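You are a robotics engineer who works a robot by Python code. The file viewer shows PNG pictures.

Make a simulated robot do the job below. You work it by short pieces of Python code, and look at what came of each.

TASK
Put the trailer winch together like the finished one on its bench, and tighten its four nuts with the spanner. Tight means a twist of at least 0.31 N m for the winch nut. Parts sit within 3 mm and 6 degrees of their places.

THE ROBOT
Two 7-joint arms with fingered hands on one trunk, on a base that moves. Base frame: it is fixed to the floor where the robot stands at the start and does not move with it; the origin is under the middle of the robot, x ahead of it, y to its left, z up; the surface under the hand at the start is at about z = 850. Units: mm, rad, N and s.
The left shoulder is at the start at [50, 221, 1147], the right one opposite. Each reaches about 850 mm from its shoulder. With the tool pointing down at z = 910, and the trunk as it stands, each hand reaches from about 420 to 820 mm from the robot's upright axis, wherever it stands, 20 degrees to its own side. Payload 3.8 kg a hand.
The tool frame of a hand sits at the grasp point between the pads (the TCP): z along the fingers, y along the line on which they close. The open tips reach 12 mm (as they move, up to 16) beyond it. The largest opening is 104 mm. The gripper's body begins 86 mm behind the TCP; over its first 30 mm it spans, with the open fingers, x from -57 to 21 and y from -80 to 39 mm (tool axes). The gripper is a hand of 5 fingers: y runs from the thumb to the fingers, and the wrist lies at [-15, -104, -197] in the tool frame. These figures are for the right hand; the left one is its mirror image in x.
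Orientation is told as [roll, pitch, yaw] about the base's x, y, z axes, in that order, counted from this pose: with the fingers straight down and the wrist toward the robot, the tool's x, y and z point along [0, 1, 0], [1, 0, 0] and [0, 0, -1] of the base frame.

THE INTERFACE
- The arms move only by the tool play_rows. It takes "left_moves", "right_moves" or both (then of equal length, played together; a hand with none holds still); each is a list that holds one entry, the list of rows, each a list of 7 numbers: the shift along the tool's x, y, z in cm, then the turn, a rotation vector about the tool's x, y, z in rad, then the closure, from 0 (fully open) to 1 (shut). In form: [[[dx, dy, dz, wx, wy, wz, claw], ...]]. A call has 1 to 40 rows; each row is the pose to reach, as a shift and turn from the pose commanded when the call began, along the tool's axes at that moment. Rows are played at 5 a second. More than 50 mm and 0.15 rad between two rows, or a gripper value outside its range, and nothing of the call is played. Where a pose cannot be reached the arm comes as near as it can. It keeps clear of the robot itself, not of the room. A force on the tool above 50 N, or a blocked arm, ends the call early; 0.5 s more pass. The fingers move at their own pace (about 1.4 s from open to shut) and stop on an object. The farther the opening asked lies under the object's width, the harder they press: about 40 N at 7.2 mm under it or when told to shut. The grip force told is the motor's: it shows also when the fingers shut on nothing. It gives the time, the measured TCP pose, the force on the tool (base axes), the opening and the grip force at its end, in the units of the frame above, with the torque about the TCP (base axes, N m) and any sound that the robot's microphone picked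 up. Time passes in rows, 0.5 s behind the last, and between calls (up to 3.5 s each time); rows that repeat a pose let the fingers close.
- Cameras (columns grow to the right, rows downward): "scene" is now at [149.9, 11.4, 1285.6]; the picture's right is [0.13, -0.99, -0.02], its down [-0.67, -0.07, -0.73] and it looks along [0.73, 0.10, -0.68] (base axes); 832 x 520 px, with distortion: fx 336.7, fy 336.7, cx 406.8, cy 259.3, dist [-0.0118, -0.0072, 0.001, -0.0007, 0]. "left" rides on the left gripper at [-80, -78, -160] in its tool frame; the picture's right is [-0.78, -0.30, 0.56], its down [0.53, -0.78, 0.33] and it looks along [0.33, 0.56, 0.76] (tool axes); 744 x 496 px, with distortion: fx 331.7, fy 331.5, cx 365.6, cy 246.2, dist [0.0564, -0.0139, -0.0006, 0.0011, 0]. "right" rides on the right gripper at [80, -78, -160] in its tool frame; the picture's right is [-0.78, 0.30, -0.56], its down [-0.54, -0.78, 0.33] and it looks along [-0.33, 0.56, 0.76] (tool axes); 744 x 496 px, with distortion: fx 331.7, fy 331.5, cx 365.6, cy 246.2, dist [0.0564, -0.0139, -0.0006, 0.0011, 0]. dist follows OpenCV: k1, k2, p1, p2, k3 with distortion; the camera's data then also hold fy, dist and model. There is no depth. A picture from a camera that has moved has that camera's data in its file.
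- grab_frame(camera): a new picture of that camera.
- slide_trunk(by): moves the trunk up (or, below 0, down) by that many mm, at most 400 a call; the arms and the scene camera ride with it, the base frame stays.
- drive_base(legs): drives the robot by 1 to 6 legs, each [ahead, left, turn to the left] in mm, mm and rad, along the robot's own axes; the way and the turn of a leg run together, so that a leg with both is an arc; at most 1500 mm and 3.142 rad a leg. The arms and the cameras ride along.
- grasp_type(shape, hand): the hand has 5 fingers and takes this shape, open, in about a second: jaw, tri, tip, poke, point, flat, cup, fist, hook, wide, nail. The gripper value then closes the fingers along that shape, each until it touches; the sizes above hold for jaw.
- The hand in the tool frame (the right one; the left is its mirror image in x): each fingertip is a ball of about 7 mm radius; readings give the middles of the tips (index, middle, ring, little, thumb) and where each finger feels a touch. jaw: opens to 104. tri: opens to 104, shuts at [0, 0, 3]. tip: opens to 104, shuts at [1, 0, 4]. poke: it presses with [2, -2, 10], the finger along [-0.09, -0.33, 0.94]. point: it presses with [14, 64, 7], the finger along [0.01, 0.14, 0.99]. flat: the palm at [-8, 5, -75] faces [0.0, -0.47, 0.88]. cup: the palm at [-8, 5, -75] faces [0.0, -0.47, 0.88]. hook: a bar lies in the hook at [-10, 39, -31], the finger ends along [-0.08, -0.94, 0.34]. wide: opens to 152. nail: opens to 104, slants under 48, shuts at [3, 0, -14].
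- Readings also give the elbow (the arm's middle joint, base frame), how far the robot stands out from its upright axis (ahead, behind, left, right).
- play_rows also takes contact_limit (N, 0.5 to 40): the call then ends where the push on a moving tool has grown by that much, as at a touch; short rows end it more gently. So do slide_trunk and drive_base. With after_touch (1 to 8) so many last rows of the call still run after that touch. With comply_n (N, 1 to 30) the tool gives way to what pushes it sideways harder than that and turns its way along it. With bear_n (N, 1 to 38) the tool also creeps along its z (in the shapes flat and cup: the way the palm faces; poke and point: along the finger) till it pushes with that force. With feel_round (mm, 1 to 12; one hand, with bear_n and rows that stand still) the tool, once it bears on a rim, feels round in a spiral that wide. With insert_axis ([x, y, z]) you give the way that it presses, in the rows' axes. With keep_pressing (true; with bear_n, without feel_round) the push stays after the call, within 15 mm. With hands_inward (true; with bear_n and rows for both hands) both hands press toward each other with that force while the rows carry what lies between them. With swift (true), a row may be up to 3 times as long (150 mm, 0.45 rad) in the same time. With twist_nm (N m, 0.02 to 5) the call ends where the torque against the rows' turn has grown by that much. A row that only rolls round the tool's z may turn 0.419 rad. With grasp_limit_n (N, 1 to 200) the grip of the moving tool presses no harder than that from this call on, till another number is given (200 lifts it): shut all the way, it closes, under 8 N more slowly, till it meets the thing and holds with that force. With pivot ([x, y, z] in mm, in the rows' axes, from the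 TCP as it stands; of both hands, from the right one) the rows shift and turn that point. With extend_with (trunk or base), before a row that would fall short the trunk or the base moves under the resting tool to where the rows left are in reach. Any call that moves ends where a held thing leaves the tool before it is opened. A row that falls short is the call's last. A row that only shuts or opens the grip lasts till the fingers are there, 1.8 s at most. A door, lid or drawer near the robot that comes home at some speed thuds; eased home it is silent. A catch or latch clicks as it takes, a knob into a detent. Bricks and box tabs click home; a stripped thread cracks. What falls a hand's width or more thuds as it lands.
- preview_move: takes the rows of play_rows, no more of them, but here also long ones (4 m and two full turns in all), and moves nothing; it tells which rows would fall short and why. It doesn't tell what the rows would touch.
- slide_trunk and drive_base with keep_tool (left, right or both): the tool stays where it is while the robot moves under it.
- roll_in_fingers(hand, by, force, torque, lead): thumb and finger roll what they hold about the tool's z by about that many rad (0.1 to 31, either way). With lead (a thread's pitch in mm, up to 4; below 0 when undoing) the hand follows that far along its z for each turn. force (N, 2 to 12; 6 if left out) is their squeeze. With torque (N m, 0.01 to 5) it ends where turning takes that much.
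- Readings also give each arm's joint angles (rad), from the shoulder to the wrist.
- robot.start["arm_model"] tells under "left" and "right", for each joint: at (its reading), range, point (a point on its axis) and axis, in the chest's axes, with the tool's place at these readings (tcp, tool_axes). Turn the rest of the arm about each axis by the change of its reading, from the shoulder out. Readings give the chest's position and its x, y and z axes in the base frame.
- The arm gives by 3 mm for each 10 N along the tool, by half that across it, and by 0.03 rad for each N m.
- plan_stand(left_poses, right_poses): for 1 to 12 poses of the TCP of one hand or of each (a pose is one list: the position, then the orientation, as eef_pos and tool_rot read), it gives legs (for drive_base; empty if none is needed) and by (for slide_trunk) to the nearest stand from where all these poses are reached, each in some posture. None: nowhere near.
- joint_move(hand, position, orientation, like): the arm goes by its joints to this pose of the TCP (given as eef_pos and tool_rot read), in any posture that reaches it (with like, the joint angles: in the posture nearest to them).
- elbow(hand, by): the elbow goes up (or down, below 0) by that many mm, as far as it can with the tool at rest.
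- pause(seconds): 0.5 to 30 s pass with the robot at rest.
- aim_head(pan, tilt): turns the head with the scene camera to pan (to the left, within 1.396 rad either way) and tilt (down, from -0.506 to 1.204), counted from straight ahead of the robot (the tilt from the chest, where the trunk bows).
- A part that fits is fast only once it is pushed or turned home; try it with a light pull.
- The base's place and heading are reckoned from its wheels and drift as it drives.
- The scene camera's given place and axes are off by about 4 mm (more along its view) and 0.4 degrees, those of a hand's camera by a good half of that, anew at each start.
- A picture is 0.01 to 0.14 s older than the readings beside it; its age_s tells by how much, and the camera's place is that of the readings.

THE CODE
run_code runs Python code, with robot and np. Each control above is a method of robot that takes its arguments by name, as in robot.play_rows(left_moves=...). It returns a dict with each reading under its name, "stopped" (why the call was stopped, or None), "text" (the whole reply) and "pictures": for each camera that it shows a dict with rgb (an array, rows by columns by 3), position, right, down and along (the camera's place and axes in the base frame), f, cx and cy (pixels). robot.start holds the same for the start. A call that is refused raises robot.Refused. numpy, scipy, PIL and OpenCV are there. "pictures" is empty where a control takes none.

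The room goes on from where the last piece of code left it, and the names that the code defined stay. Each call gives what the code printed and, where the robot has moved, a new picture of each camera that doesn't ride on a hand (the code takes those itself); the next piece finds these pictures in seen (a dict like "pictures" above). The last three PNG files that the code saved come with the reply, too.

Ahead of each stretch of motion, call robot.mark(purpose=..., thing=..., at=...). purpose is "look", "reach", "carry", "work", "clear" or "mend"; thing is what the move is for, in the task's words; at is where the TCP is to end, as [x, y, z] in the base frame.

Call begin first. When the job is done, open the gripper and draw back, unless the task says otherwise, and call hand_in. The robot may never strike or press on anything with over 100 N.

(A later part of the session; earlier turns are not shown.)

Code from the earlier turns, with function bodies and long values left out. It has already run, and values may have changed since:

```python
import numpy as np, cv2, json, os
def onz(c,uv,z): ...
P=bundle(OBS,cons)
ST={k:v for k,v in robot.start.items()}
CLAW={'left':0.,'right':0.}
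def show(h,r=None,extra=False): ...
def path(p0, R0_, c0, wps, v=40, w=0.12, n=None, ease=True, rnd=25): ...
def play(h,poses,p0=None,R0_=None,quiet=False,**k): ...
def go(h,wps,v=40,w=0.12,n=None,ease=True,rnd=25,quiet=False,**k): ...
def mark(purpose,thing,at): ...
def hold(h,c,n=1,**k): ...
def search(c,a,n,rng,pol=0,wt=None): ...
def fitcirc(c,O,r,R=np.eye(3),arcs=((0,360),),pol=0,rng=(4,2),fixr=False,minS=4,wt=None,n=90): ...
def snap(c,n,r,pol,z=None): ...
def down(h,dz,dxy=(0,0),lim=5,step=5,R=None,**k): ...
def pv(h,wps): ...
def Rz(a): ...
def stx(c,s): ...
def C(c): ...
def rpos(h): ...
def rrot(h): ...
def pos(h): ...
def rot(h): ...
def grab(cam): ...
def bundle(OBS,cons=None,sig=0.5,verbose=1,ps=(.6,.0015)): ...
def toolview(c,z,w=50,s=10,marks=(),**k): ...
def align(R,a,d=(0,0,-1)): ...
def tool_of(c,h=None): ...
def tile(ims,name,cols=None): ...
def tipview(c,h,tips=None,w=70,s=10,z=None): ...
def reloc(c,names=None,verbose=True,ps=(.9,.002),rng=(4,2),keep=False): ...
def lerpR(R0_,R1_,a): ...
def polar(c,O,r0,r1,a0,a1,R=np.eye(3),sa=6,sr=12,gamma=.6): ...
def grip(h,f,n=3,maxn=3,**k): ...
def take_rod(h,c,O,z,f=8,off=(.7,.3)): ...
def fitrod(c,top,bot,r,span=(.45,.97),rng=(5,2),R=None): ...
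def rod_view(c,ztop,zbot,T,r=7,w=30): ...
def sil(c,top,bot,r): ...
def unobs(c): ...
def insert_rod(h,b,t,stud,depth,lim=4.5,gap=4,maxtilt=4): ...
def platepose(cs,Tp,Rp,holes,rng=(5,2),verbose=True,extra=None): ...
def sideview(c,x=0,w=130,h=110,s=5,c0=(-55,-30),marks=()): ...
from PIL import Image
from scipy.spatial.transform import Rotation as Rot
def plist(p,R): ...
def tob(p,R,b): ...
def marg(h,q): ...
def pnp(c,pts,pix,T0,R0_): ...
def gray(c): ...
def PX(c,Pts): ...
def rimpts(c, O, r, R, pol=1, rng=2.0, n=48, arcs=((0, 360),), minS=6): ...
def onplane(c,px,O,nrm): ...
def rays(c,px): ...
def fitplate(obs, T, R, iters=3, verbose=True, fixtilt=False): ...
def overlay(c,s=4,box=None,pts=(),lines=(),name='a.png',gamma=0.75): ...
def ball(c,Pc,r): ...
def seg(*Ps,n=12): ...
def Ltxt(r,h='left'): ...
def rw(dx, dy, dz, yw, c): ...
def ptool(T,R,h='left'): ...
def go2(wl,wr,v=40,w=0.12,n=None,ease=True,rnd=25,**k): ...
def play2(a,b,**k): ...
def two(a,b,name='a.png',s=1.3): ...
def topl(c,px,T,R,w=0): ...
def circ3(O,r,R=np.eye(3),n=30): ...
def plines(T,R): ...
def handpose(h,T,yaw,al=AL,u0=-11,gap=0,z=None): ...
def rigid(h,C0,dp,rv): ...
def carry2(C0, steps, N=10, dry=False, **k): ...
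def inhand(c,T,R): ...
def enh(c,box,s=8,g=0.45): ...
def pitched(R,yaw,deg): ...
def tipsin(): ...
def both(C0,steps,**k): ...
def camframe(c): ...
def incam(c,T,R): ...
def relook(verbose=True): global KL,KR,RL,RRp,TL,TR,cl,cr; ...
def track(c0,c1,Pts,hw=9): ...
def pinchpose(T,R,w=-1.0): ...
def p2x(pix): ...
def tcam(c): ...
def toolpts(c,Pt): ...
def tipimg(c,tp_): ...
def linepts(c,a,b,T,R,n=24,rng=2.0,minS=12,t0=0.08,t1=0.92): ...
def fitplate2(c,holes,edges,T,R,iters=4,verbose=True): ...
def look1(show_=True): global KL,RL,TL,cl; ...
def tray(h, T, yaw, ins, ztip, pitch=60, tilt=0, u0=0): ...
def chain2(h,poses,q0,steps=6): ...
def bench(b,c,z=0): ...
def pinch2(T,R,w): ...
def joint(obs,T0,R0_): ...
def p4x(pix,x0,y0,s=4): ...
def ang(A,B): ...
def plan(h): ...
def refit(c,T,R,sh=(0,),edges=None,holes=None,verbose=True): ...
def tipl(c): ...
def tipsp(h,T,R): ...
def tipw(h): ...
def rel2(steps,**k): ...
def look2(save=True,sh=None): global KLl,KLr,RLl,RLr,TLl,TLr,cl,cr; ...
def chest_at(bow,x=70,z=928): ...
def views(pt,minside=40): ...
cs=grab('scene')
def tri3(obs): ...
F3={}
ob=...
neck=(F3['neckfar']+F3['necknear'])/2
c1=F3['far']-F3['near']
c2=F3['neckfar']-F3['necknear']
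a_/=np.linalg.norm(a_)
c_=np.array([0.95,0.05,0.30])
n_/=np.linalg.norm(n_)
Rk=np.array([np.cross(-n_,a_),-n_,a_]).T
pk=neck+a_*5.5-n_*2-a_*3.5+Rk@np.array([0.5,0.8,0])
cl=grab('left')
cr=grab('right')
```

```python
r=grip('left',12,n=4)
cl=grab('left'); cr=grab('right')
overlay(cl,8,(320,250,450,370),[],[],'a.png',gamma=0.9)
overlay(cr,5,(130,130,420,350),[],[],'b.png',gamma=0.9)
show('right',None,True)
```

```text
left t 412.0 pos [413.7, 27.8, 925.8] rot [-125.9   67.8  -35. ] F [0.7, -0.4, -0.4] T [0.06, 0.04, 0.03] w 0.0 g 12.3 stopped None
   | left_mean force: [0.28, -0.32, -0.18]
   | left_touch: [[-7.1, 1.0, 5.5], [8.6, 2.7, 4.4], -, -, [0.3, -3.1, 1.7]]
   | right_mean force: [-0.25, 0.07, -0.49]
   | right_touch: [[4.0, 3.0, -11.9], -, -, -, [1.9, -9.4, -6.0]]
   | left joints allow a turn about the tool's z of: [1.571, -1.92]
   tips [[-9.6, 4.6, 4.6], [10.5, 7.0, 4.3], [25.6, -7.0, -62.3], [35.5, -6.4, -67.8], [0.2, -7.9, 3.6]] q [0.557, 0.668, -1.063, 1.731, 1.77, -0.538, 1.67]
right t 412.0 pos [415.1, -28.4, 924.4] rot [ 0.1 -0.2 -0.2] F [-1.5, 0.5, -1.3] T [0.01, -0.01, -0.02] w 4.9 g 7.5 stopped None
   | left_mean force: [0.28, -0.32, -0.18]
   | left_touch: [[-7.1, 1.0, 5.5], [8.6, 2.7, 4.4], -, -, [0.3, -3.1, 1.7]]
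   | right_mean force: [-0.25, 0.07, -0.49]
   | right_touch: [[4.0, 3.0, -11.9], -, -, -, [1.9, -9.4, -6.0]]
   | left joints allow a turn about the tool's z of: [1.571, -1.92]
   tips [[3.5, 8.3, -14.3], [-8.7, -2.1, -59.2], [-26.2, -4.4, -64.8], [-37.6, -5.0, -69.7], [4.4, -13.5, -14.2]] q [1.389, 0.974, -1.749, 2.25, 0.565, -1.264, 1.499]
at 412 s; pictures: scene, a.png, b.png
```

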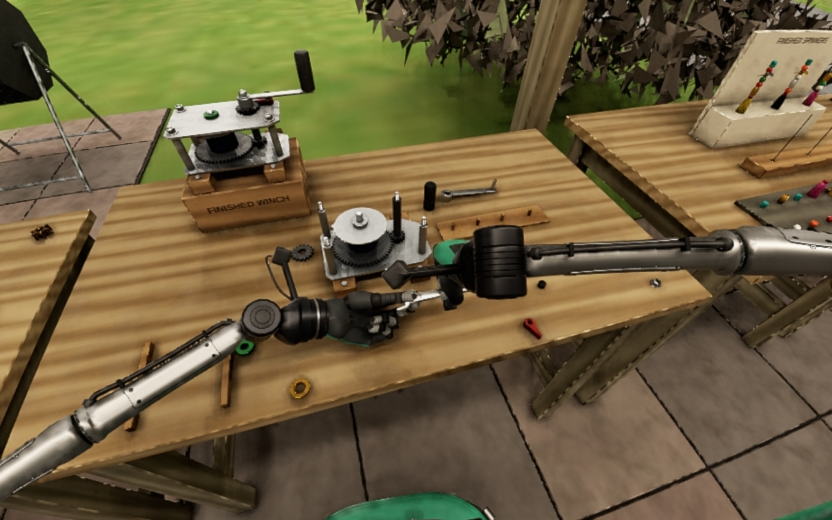

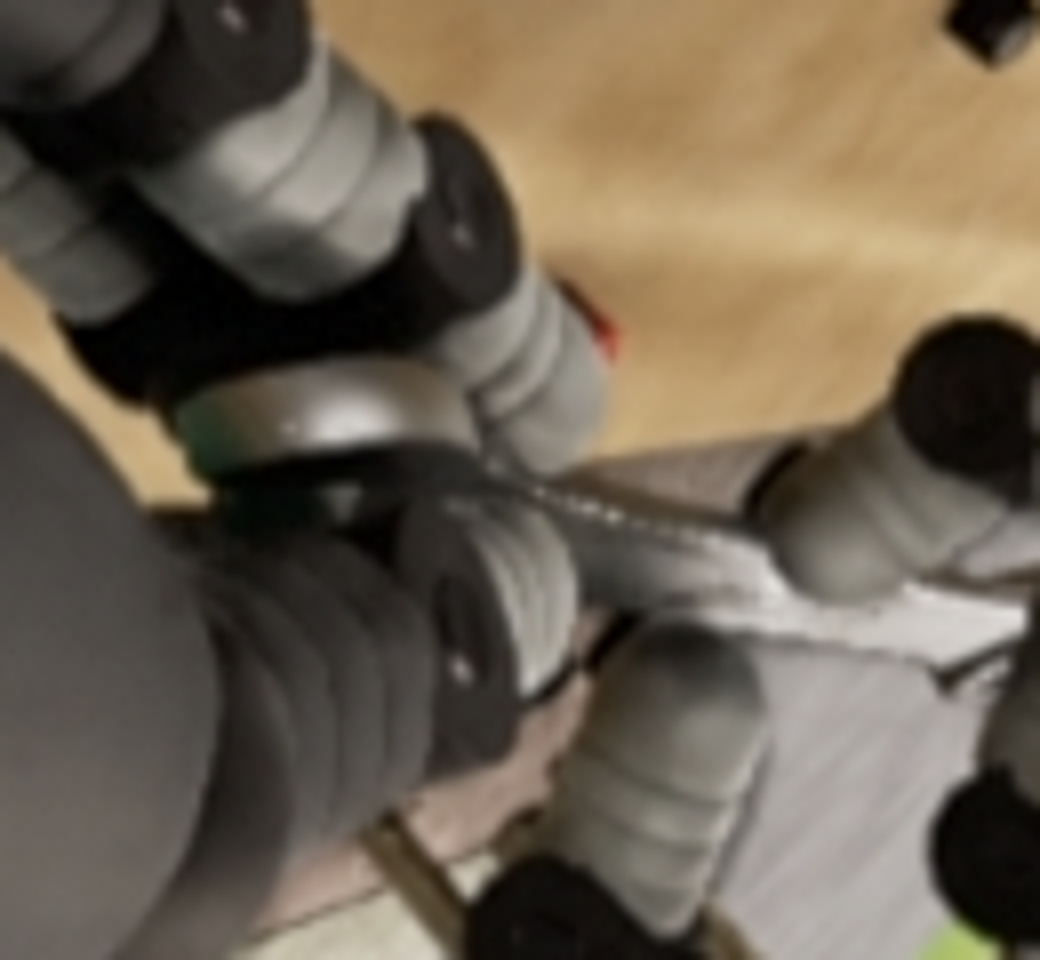

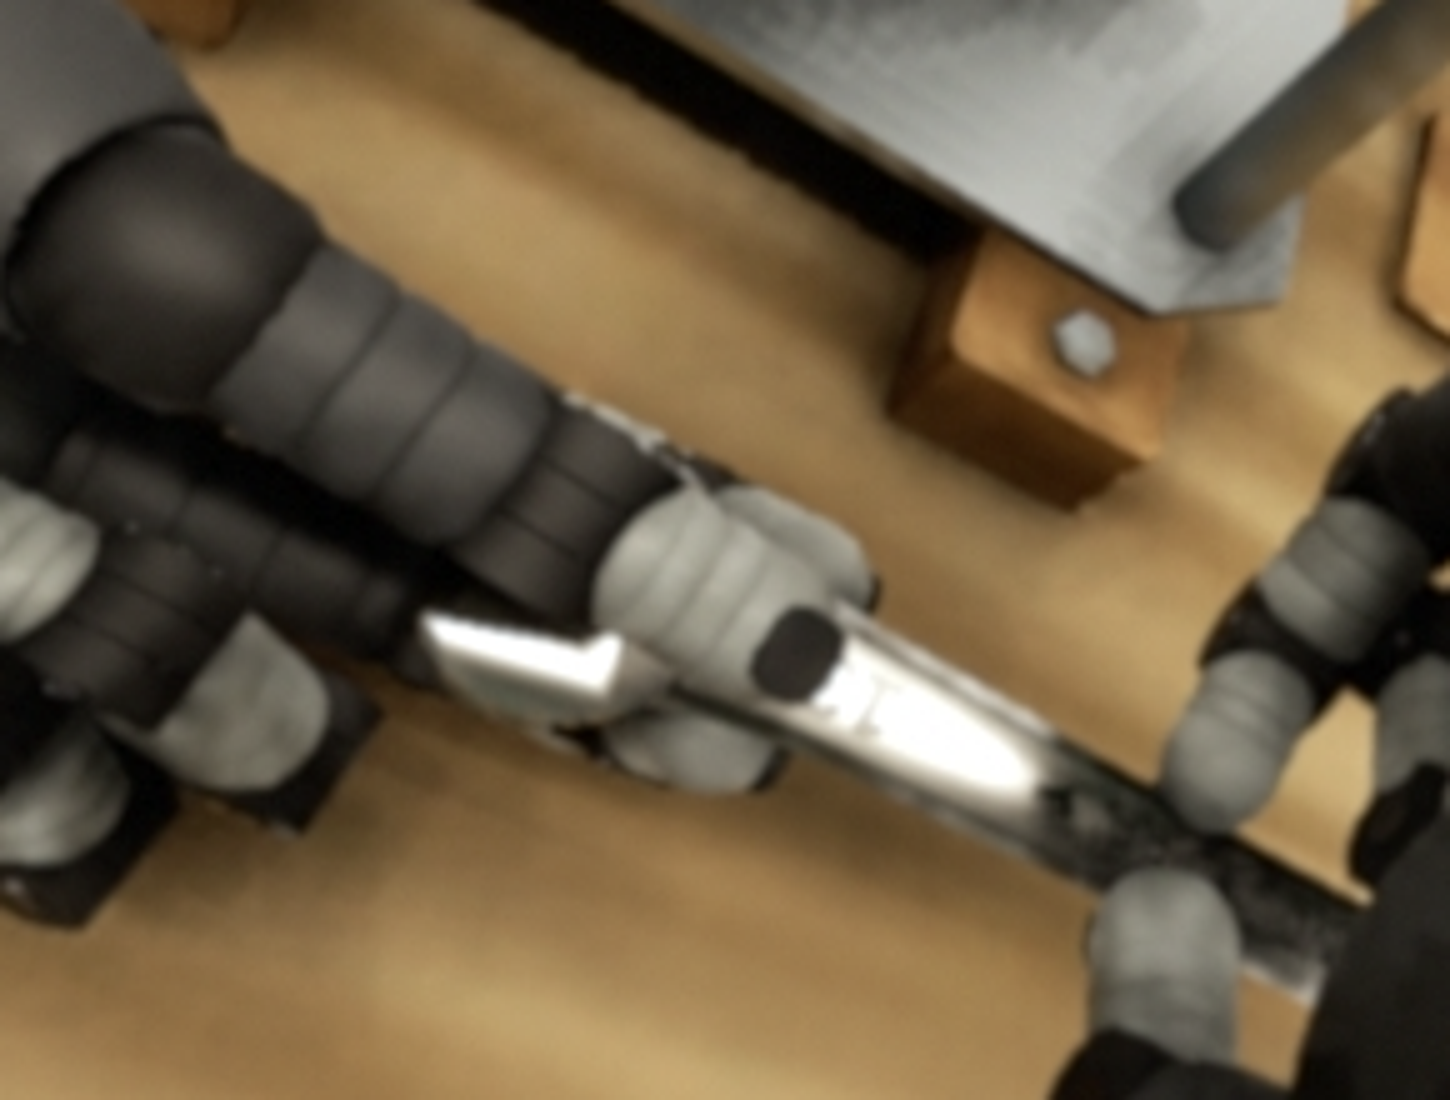

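```python
p=pos('right');R=rot('right')
mark('clear','spanner',[400,-230,1050])
r=play('right',[(p,R,0.75),(p+[0,0,2],R,0.72),(p+[0,0,10],R,0.72),(p+[0,-5,30],R,0.72)]+path(p+[0,-5,30],R,0.72,[(np.array([400,-230,1050.]),R,0.72)],v=40))
r=hold('left',1,3,grasp_limit_n=20); print(r['left_fingertips'])
cl=grab('left'); cr=grab('right'); cs=grab('scene')
overlay(cl,5,(320,230,600,430),[],[],'a.png',gamma=0.9)
overlay(cr,2,None,[],[],'b.png',gamma=0.9); overlay(cs,6,(330,230,530,380),[],[],'c.png',gamma=0.9)
```

```text
right t 415.7 pos [400.4, -230.1, 1050.8] rot [ 0.1 -0.3 -0.2] F [-0.4, 0.7, 1.3] T [-0.03, 0.0, -0.03] w 29.1 g 0.2 stopped None
   | left_touch: [[-7.1, 1.5, 5.2], [8.0, 2.2, 3.0], -, -, [0.4, -2.0, 0.9]]
   | right joints allow a turn about the tool's z of: [2.269, -3.665]
left t 416.4 pos [413.5, 28.0, 925.7] rot [-125.9   67.8  -35. ] F [0.0, -0.5, -0.2] T [0.05, -0.02, -0.03] w 0.0 g 20.1 stopped None
   | left_mean force: [0.24, 0.06, -0.04]
   | left_touch: [[-5.6, 1.4, 4.8], [7.8, 1.7, 3.3], -, -, [-0.2, -2.4, 2.1]]
   | right_mean force: [0.1, -0.4, 0.06]
   | left joints allow a turn about the tool's z of: [1.571, -1.92]
[[-8.4, 4.4, 4.4], [7.6, 7.3, 2.3], [25.4, -4.0, -65.9], [37.5, -6.5, -71.2], [-0.2, -6.2, 4.1]]
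at 416 s; pictures: scene, a.png, b.png, c.png
```

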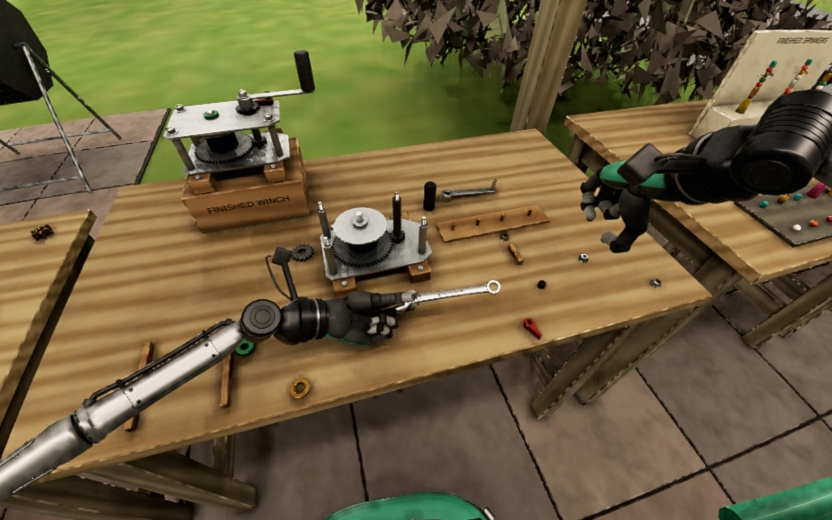

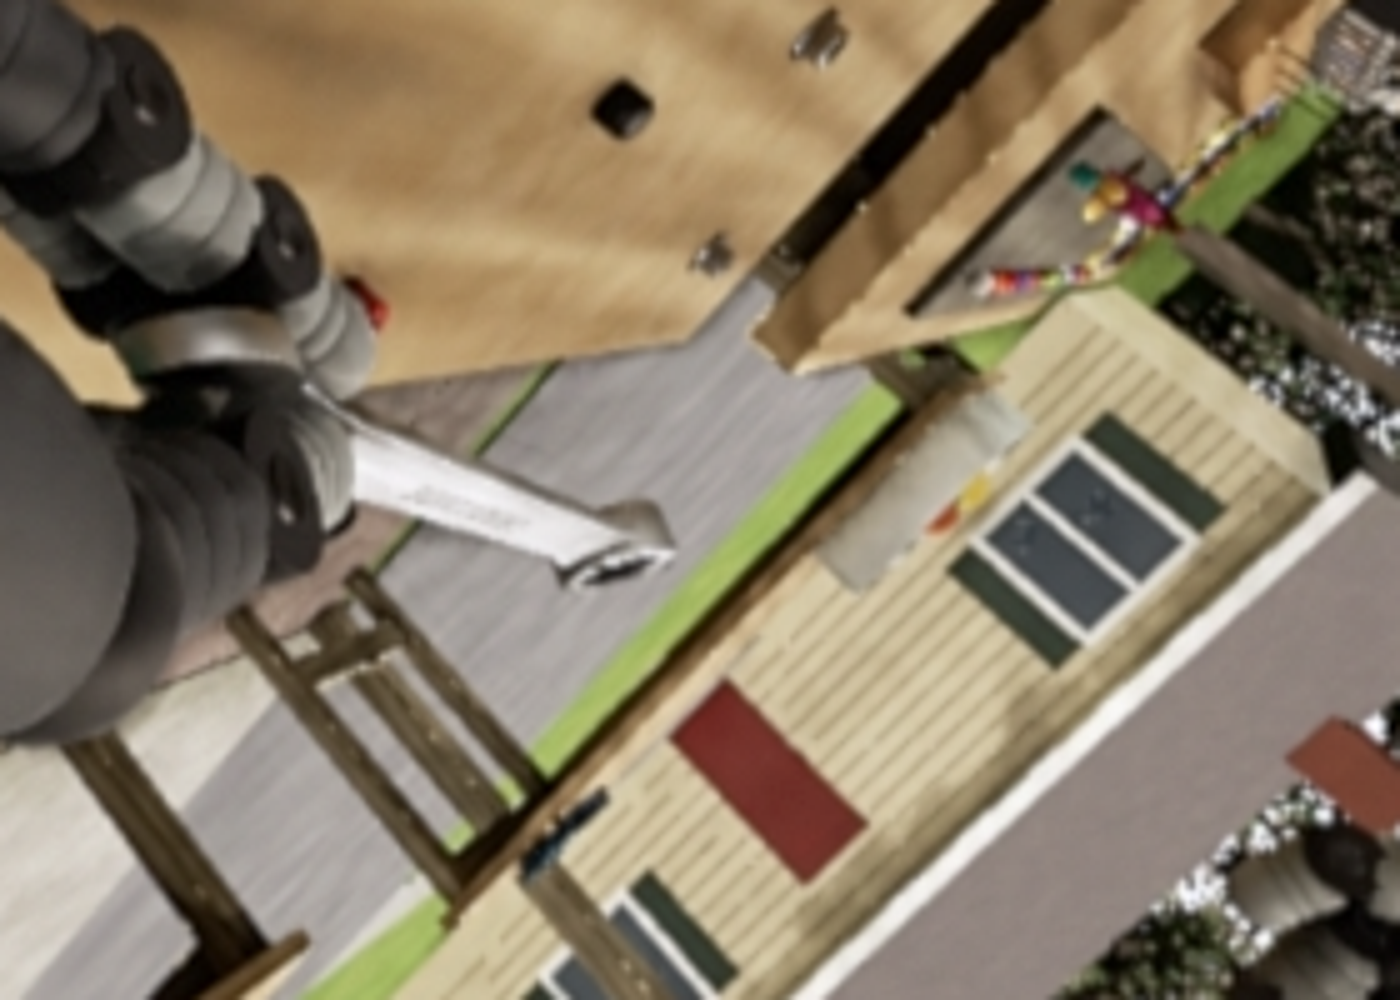

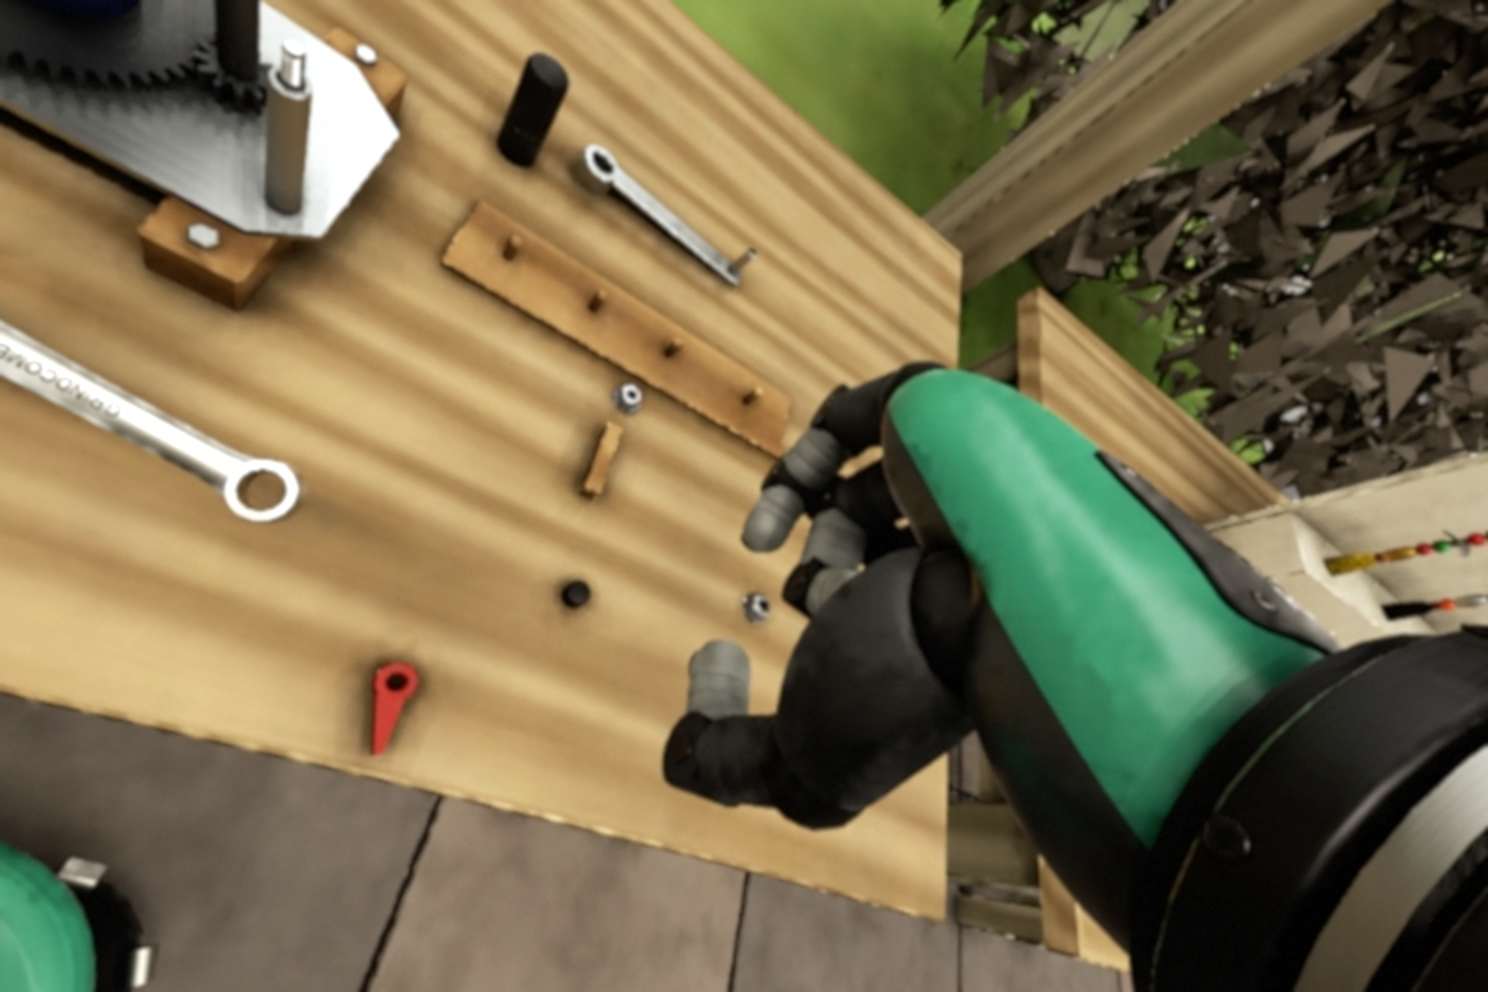

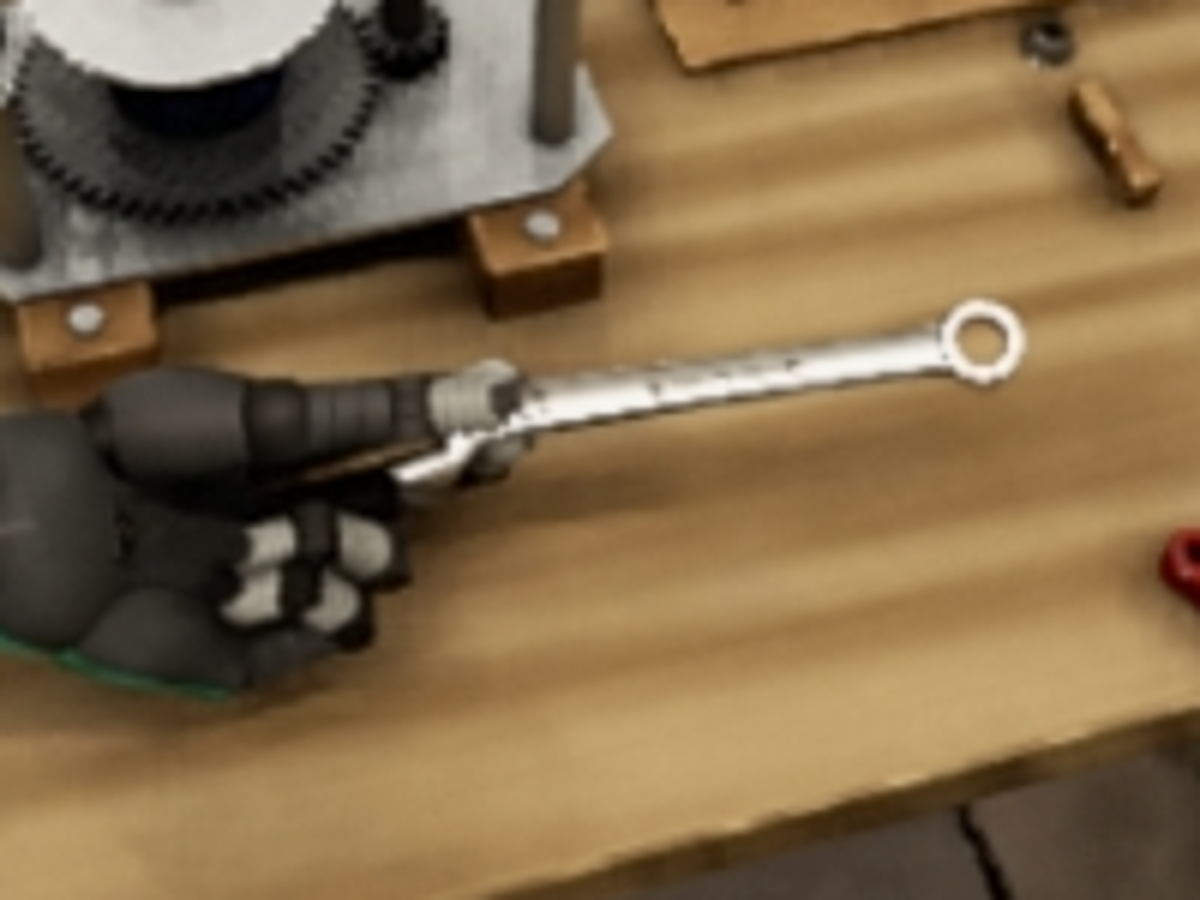

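```python
ol=(cl,p4x([(617,566)],320,230,5)[0]); orr=(cr,p2x([(262,489)])[0]); osn=(cs,p4x([(983,341)],330,230,6)[0])
for o in([ol,orr],[ol,osn],[orr,osn],[ol,orr,osn]):
    X,e=tri3(o); print(X.round(1),e,'in tool',(rot('left').T@(X-pos('left'))).round(1))
X,e=tri3([ol,orr]); RT=rot('left').T@(X-pos('left'))
az=RT-np.array([0,0,4.]); az/=np.linalg.norm(az)
def ringlines(Xtop,R,t=9): # R: columns c, -n, a
    Rc=np.array([R[:,0],R[:,2],R[:,1]]).T
    return [(circ3(Xtop,11,Rc),(255,0,0)),(circ3(Xtop,7,Rc),(0,255,0)),(circ3(Xtop+R[:,1]*t,11,Rc),(0,0,255))]
Rs_=rot('left')@Rot.from_euler('z',7,degrees=True).as_matrix()
a=overlay(cl,14,(415,320,470,360),[],ringlines(X,Rs_),None,gamma=0.9); b=overlay(cr,11,(100,218,160,270),[],ringlines(X,Rs_),None,gamma=1)
tile([Image.fromarray(a),Image.fromarray(b)],'a.png')
```

```text
[ 402.  -102.2  954.3] [1.5, 1.5] in tool [  8.5  -2.  132.9]
[ 397.9 -101.4  951.7] [3.5, 3.5] in tool [ 13.2  -1.  131.7]
[ 403.9 -102.4  942.6] [3.7, 3.7] in tool [ 10.3   9.5 130.5]
[ 400.2 -101.8  951.8] [2.2, 4.0, 5.4] in tool [ 11.   -0.3 132. ]
at 416 s; pictures: a.png
```

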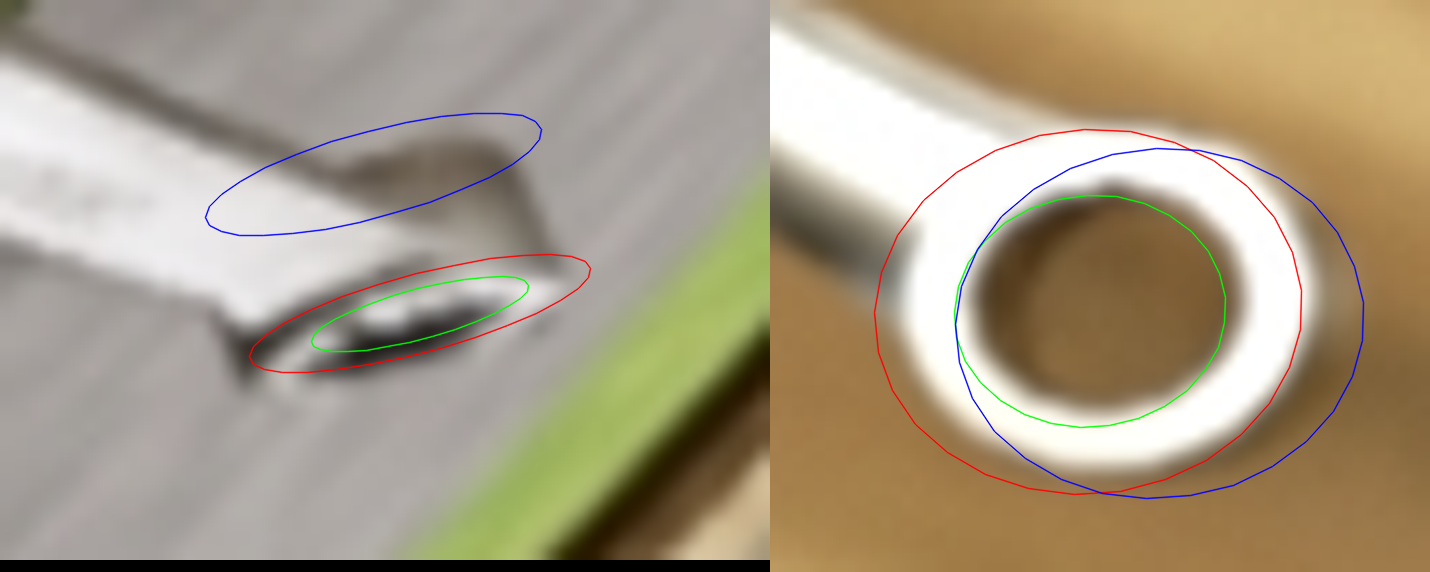

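```python
def mkKS(ringmid,roll):
    a=np.array(ringmid,float)-np.array([0,0,4.]); a/=np.linalg.norm(a)
    y=np.array([-np.sin(np.radians(roll)),np.cos(np.radians(roll)),0]); y-=a*(a@y); y/=np.linalg.norm(y)
    return np.array(ringmid,float),np.array([np.cross(y,a),y,a]).T
KS=mkKS([9.5,2.5,132.5],7)
def spose(X,heading,incl,roll=0):
    h=np.radians(heading); i=np.radians(incl)
    a=np.array([np.cos(h)*np.cos(i),np.sin(h)*np.cos(i),-np.sin(i)]); y=np.array([-np.cos(h)*np.sin(i),-np.sin(h)*np.sin(i),-np.cos(i)])
    Rs=np.array([np.cross(y,a),y,a]).T@Rot.from_euler('z',roll,degrees=True).as_matrix()
    R=Rs@KS[1].T; return np.array(X,float)-R@KS[0],R
def spanl(h='left'):
    X=pos(h)+rot(h)@KS[0]; Rs=rot(h)@KS[1]; Rc=np.array([Rs[:,0],Rs[:,2],Rs[:,1]]).T
    return [(circ3(X-Rs[:,1]*4,10.5,Rc),(255,0,0)),(circ3(X-Rs[:,1]*4,6.9,Rc),(0,255,0)),(circ3(X+Rs[:,1]*4,10.5,Rc),(0,0,255))]
FR=np.array(P['FR_top']); print(FR)
pt,Rt=spose(FR+[0,0,13],-65,23)
mark('mend','spanner',pt)
wps=[(pos('left')+[0,15,70],lerpR(rot('left'),Rt,.35),1),(pt+[0,0,12],Rt,1),(pt,Rt,1)]
print(pt,pv('left',[w[:2] for w in wps]))
r=go('left',wps,v=25,w=0.1); print(r['left_fingertips'])
cl=grab('left'); cs=grab('scene'); cr=grab('right')
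stud=[(circ3(FR,4,np.eye(3)),(255,255,0)),(circ3(FR-[0,0,16.5],7.5,np.eye(3)),(255,255,0))]
def box(c,X,w,h=None):
    q=PX(c,np.array([X]))[0]; h=h or w; H,W=c['rgb'].shape[:2]
    x0=int(np.clip(q[0]-w/2,0,W-w)); y0=int(np.clip(q[1]-h/2,0,H-h)); return (x0,y0,x0+w,y0+h)
ims=[Image.fromarray(overlay(c,10,box(c,FR+[0,0,6],70),[],spanl()+stud,None,gamma=1)) for c in(cl,cs)]; tile(ims,'a.png'); print([box(c,FR+[0,0,6],70) for c in(cl,cs)])
overlay(cl,2,None,[],[],'b.png',gamma=0.9)
```

```text
[549.3  -17.06 974.29]
[ 497.33   93.67 1039.17] every row is in reach
left t 419.1 pos [497.0, 95.5, 1039.8] rot [ 12.5  67.1 133.5] F [0.4, 0.9, -0.4] T [0.06, 0.02, -0.01] w 0.0 g 20.0 stopped None
   | left_touch: [[-7.4, 2.1, 5.1], [9.1, 2.2, 1.9], -, -, [-0.8, -1.8, 1.9]]
   | left joints allow a turn about the tool's z of: [2.443, -0.349]
[[-7.8, 5.4, 5.0], [10.8, 6.1, 3.1], [25.4, -4.0, -65.9], [37.5, -6.5, -71.2], [-1.2, -5.9, 1.8]]
[(405, 297, 475, 367), (389, 177, 459, 247)]
at 419 s; pictures: scene, a.png, b.png
```

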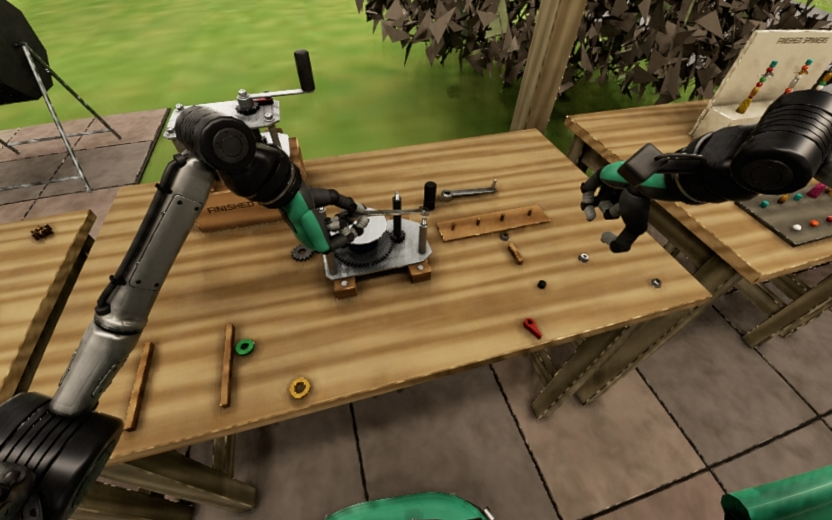

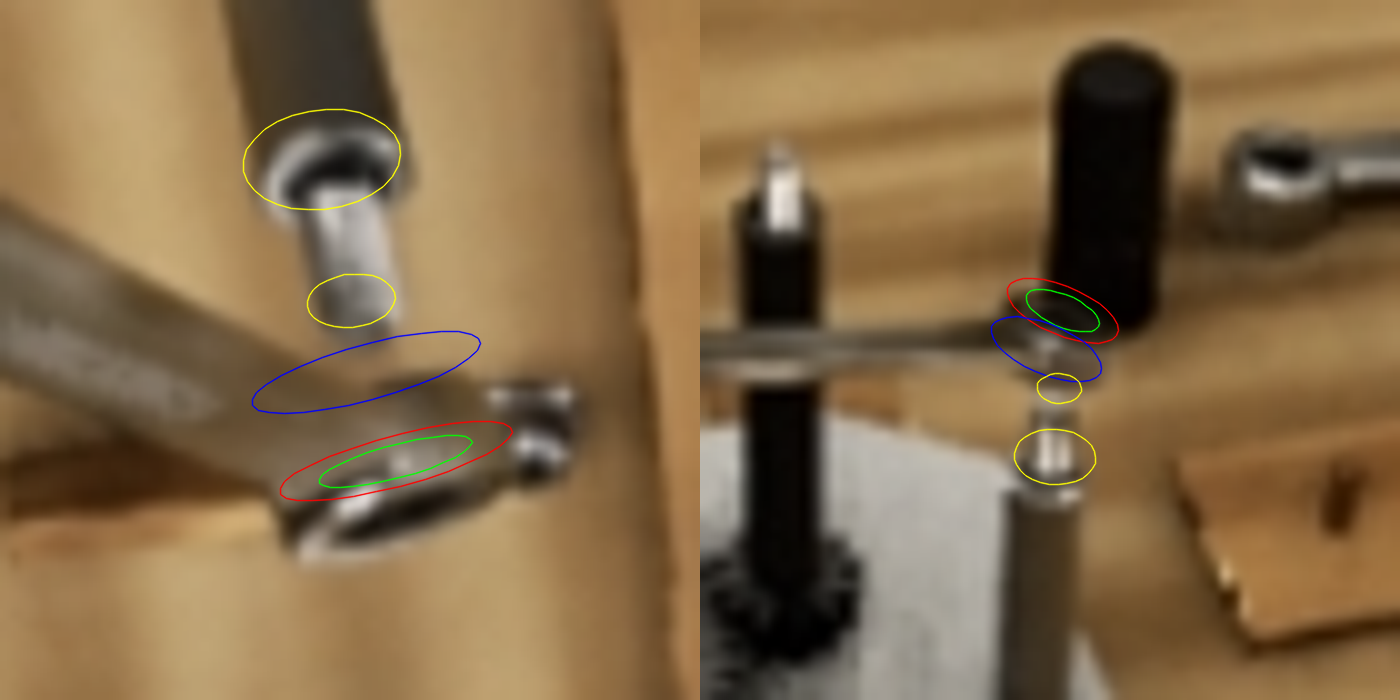

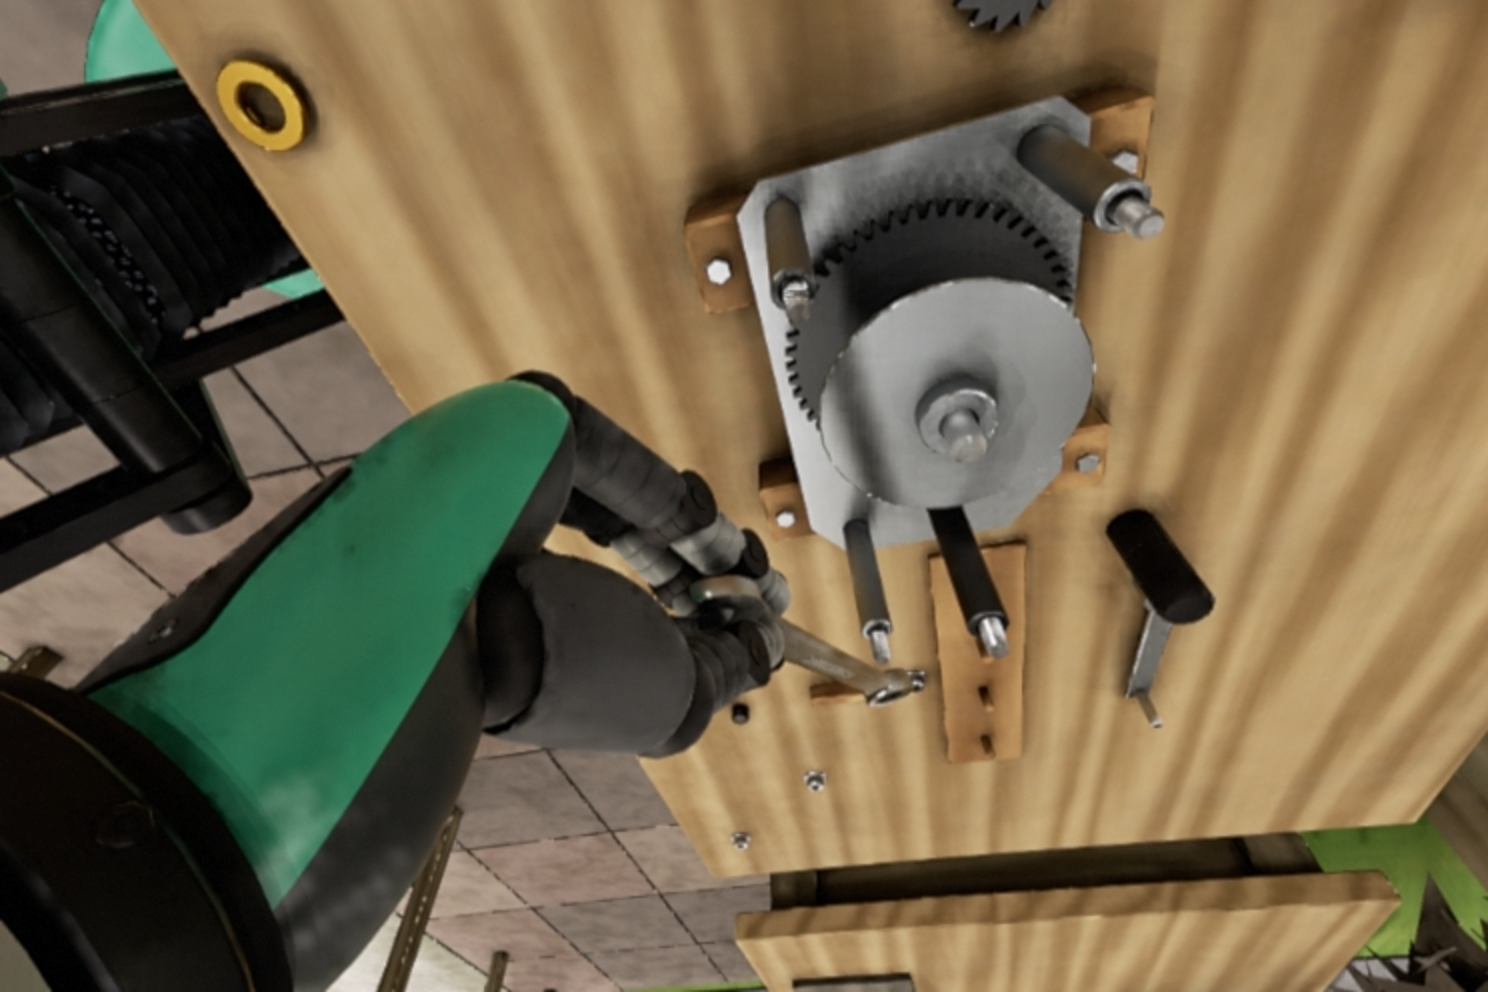

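```python
X,e=tri3([(cl,p4x([(410-13,512-22)],405,297,10)[0]),(cs,p4x([(358+8,335-19)],389,177,10)[0])]); print(X-FR,e, rot('left').T@(X-pos('left')))
ims=[Image.fromarray(overlay(cs,16,box(cs,FR+[0,0,6],44),[],[],None,gamma=.7)),Image.fromarray(overlay(cr,10,(40,0,110,70),[],spanl()+stud,None,gamma=.9))]; tile(ims,'a.png'); print(box(cs,FR+[0,0,6],44))
def ringray(c,q,L=128.5):
    p,R=tool_of(c); o,D=rays(c,np.array([q],float)); d=D[0]/np.linalg.norm(D[0]); g=p+R@np.array([0,0,4.]); b=(o-g)@d; t=-b+np.sqrt(b*b-((o-g)@(o-g)-L*L)); X=o+d*t; return X,R.T@(X-p)
X2,Xt=ringray(cl,p4x([(410,512)],405,297,10)[0]); print(X2-FR,Xt)
print(onz(cl,p4x([(362,330)],405,297,10)[0],FR[2])-FR,onz(cl,p4x([(338,172)],405,297,10)[0],957.5)-FR)
reloc(cl); print(cl['d'])
```

```text
[ 0.   -0.91 18.25] [1.3, 1.3] [ 11.29  -2.34 132.53]
(402, 190, 446, 234)
[ 1.45 -1.58 21.42] [ 11.24  -5.08 131.91]
[ 1.1  -4.56  0.  ] [  1.68  -2.39 -16.79]
reloc [-0.31 -1.5  -1.02] [-0.02 -0.04 -0.  ] [('FR_top', [0.4, -0.2]), ('BL_top', [-0.0, -0.2]), ('boltFL', [-0.1, -0.1]), ('boltFR', [-0.1, -0.0]), ('boltBR', [-0.1, 1.0])]
[-0.31 -1.5  -1.02 -0.   -0.   -0.  ]
at 419 s; pictures: a.png
```

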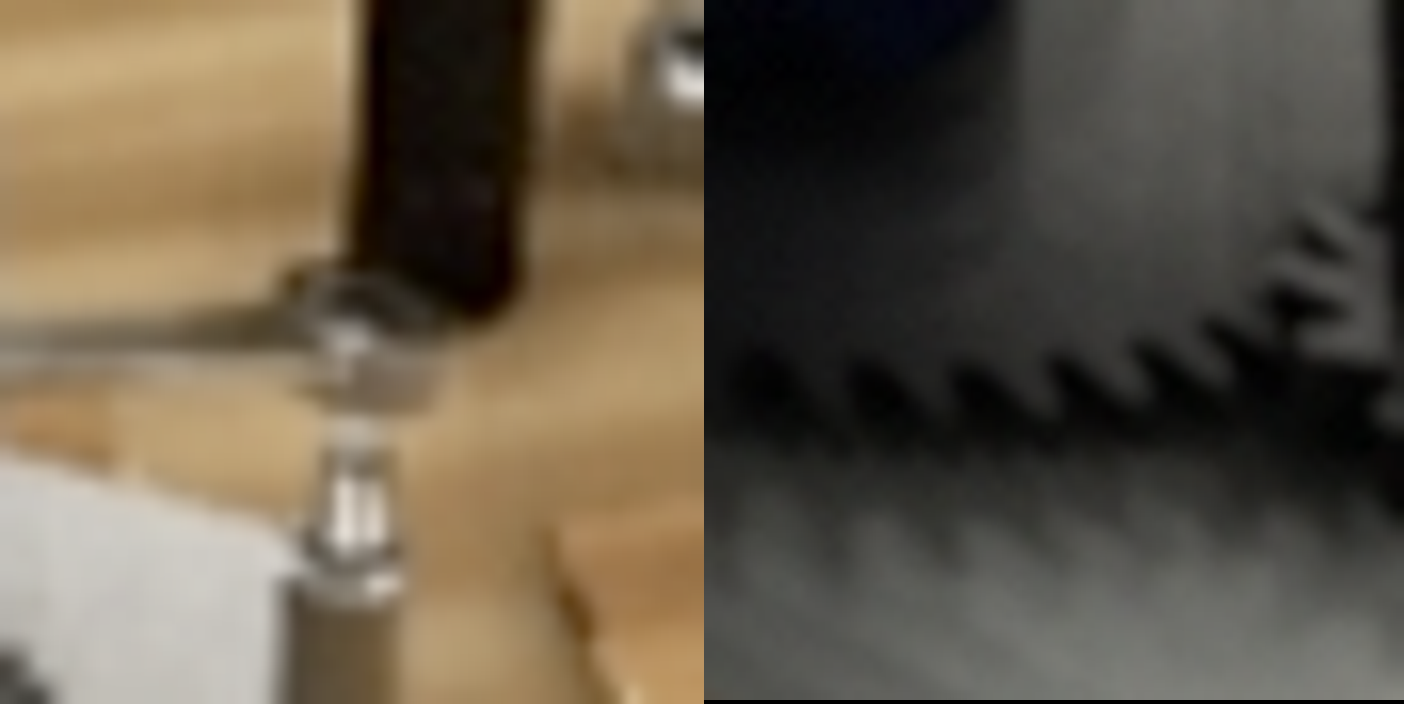

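```python
KS=mkKS([11.2,-0.5,132],7)
r=down('left',24,(0,0),lim=2.5,step=4); print(r['left_fingertips'])
cl=grab('left'); cs=grab('scene')
ims=[Image.fromarray(overlay(c,10,box(c,FR+[0,0,-3],70),[],[],None,gamma=.8)) for c in(cl,cs)]; tile(ims,'a.png')
```

```text
left t 420.8 pos [498.4, 94.6, 1015.6] rot [ 12.3  67.2 133.4] F [0.2, 0.1, -0.1] T [0.05, 0.02, -0.01] w 0.0 g 20.0 stopped None
   | left_touch: [[-6.7, 2.1, 3.7], [8.9, 2.1, 4.2], -, -, [-1.6, -2.3, 1.6]]
   | left joints allow a turn about the tool's z of: [2.443, -0.524]
[[-7.8, 5.4, 5.0], [10.8, 6.1, 3.1], [25.4, -4.0, -65.9], [37.5, -6.5, -71.2], [-0.8, -7.3, 2.2]]
at 421 s; pictures: scene, a.png
```

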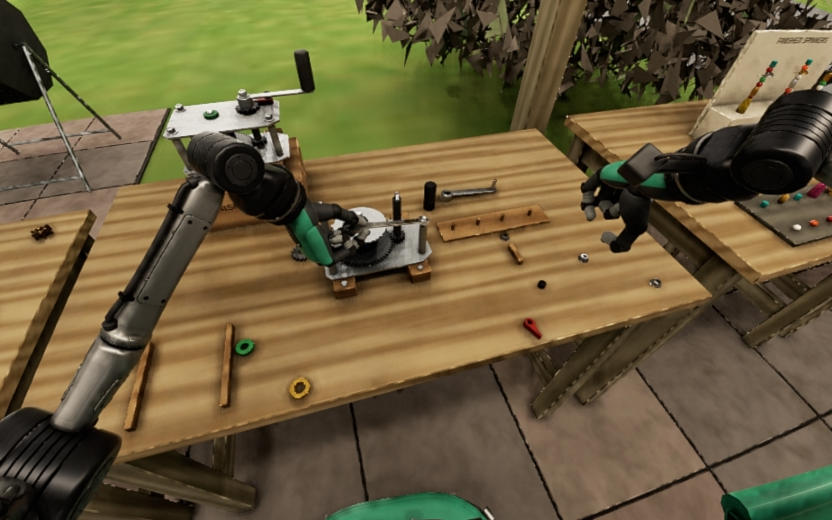

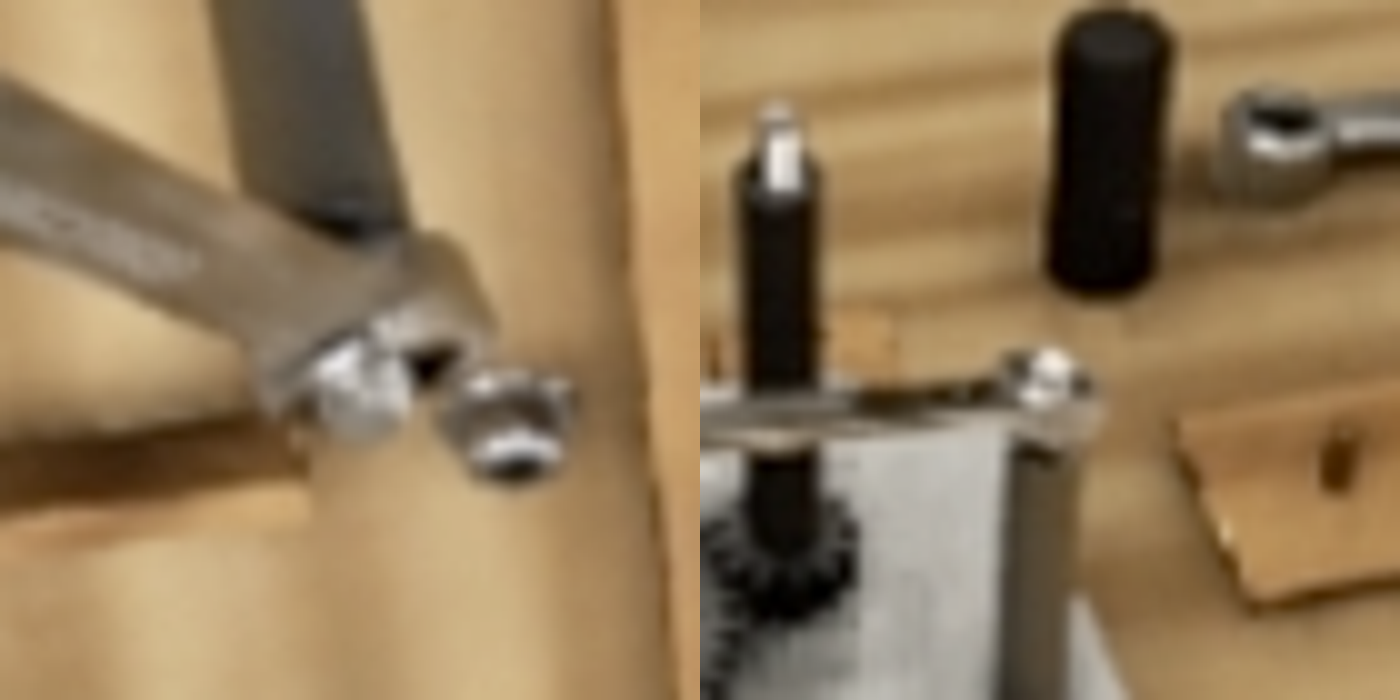

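```python
def sstate(h='left'):
    X=pos(h)+rot(h)@KS[0]; Rs=rot(h)@KS[1]; a=Rs[:,2]
    return X,np.degrees(np.arctan2(a[1],a[0])),np.degrees(np.arcsin(-a[2])),np.degrees(np.arcsin(Rs[2,0]))
X,hd,inc,ro=sstate(); print(X-FR,hd,inc,ro)
def tilt_about(X,hd,degs,h='left',**k):
    ax_=np.array([-np.sin(np.radians(hd)),np.cos(np.radians(hd)),0])
    return play(h,[(*rigid(h,X,np.zeros(3),ax_*np.radians(d)),CLAW[h]) for d in degs],**k)
r=tilt_about(X,hd,np.arange(1.5,18.1,1.5),contact_limit=4); print(r['left_fingertips'],sstate()[0]-FR,sstate()[1:])
cl=grab('left'); cs=grab('scene')
ims=[Image.fromarray(overlay(c,10,box(c,FR+[0,0,-3],70),[],spanl(),None,gamma=.8)) for c in(cl,cs)]; tile(ims,'a.png')
```

```text
[ 1.05 -0.76 -7.26] -65.24640811495077 21.483518392445674 0.13515626487441262
left t 423.4 pos [506.2, 76.5, 1049.4] rot [  3.8  51.6 125.7] F [0.1, 1.1, 0.4] T [-0.01, 0.02, 0.0] w 0.0 g 19.7 stopped None
   | left_touch: [[-5.9, 1.0, 4.0], [9.7, 2.8, 3.4], -, -, [0.7, -2.0, 2.3]]
   | left hand out of reach, approached as far as the arm can: row 12 (row 12: joint 6, 7 at its end (1 is at the shoulder); short by 4.0 mm and 0.017 rad)
   | left joints allow a turn about the tool's z of: [6.283, 0.0]
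[[-8.6, 4.7, 4.5], [11.1, 6.9, 3.6], [25.4, -4.0, -65.9], [37.5, -6.5, -71.2], [0.9, -6.4, 3.2]] [ 0.84 -2.33 -5.81] (np.float64(-65.43764199114082), np.float64(37.62512023094541), np.float64(-0.07960496664932037))
at 423 s; pictures: scene, a.png
```

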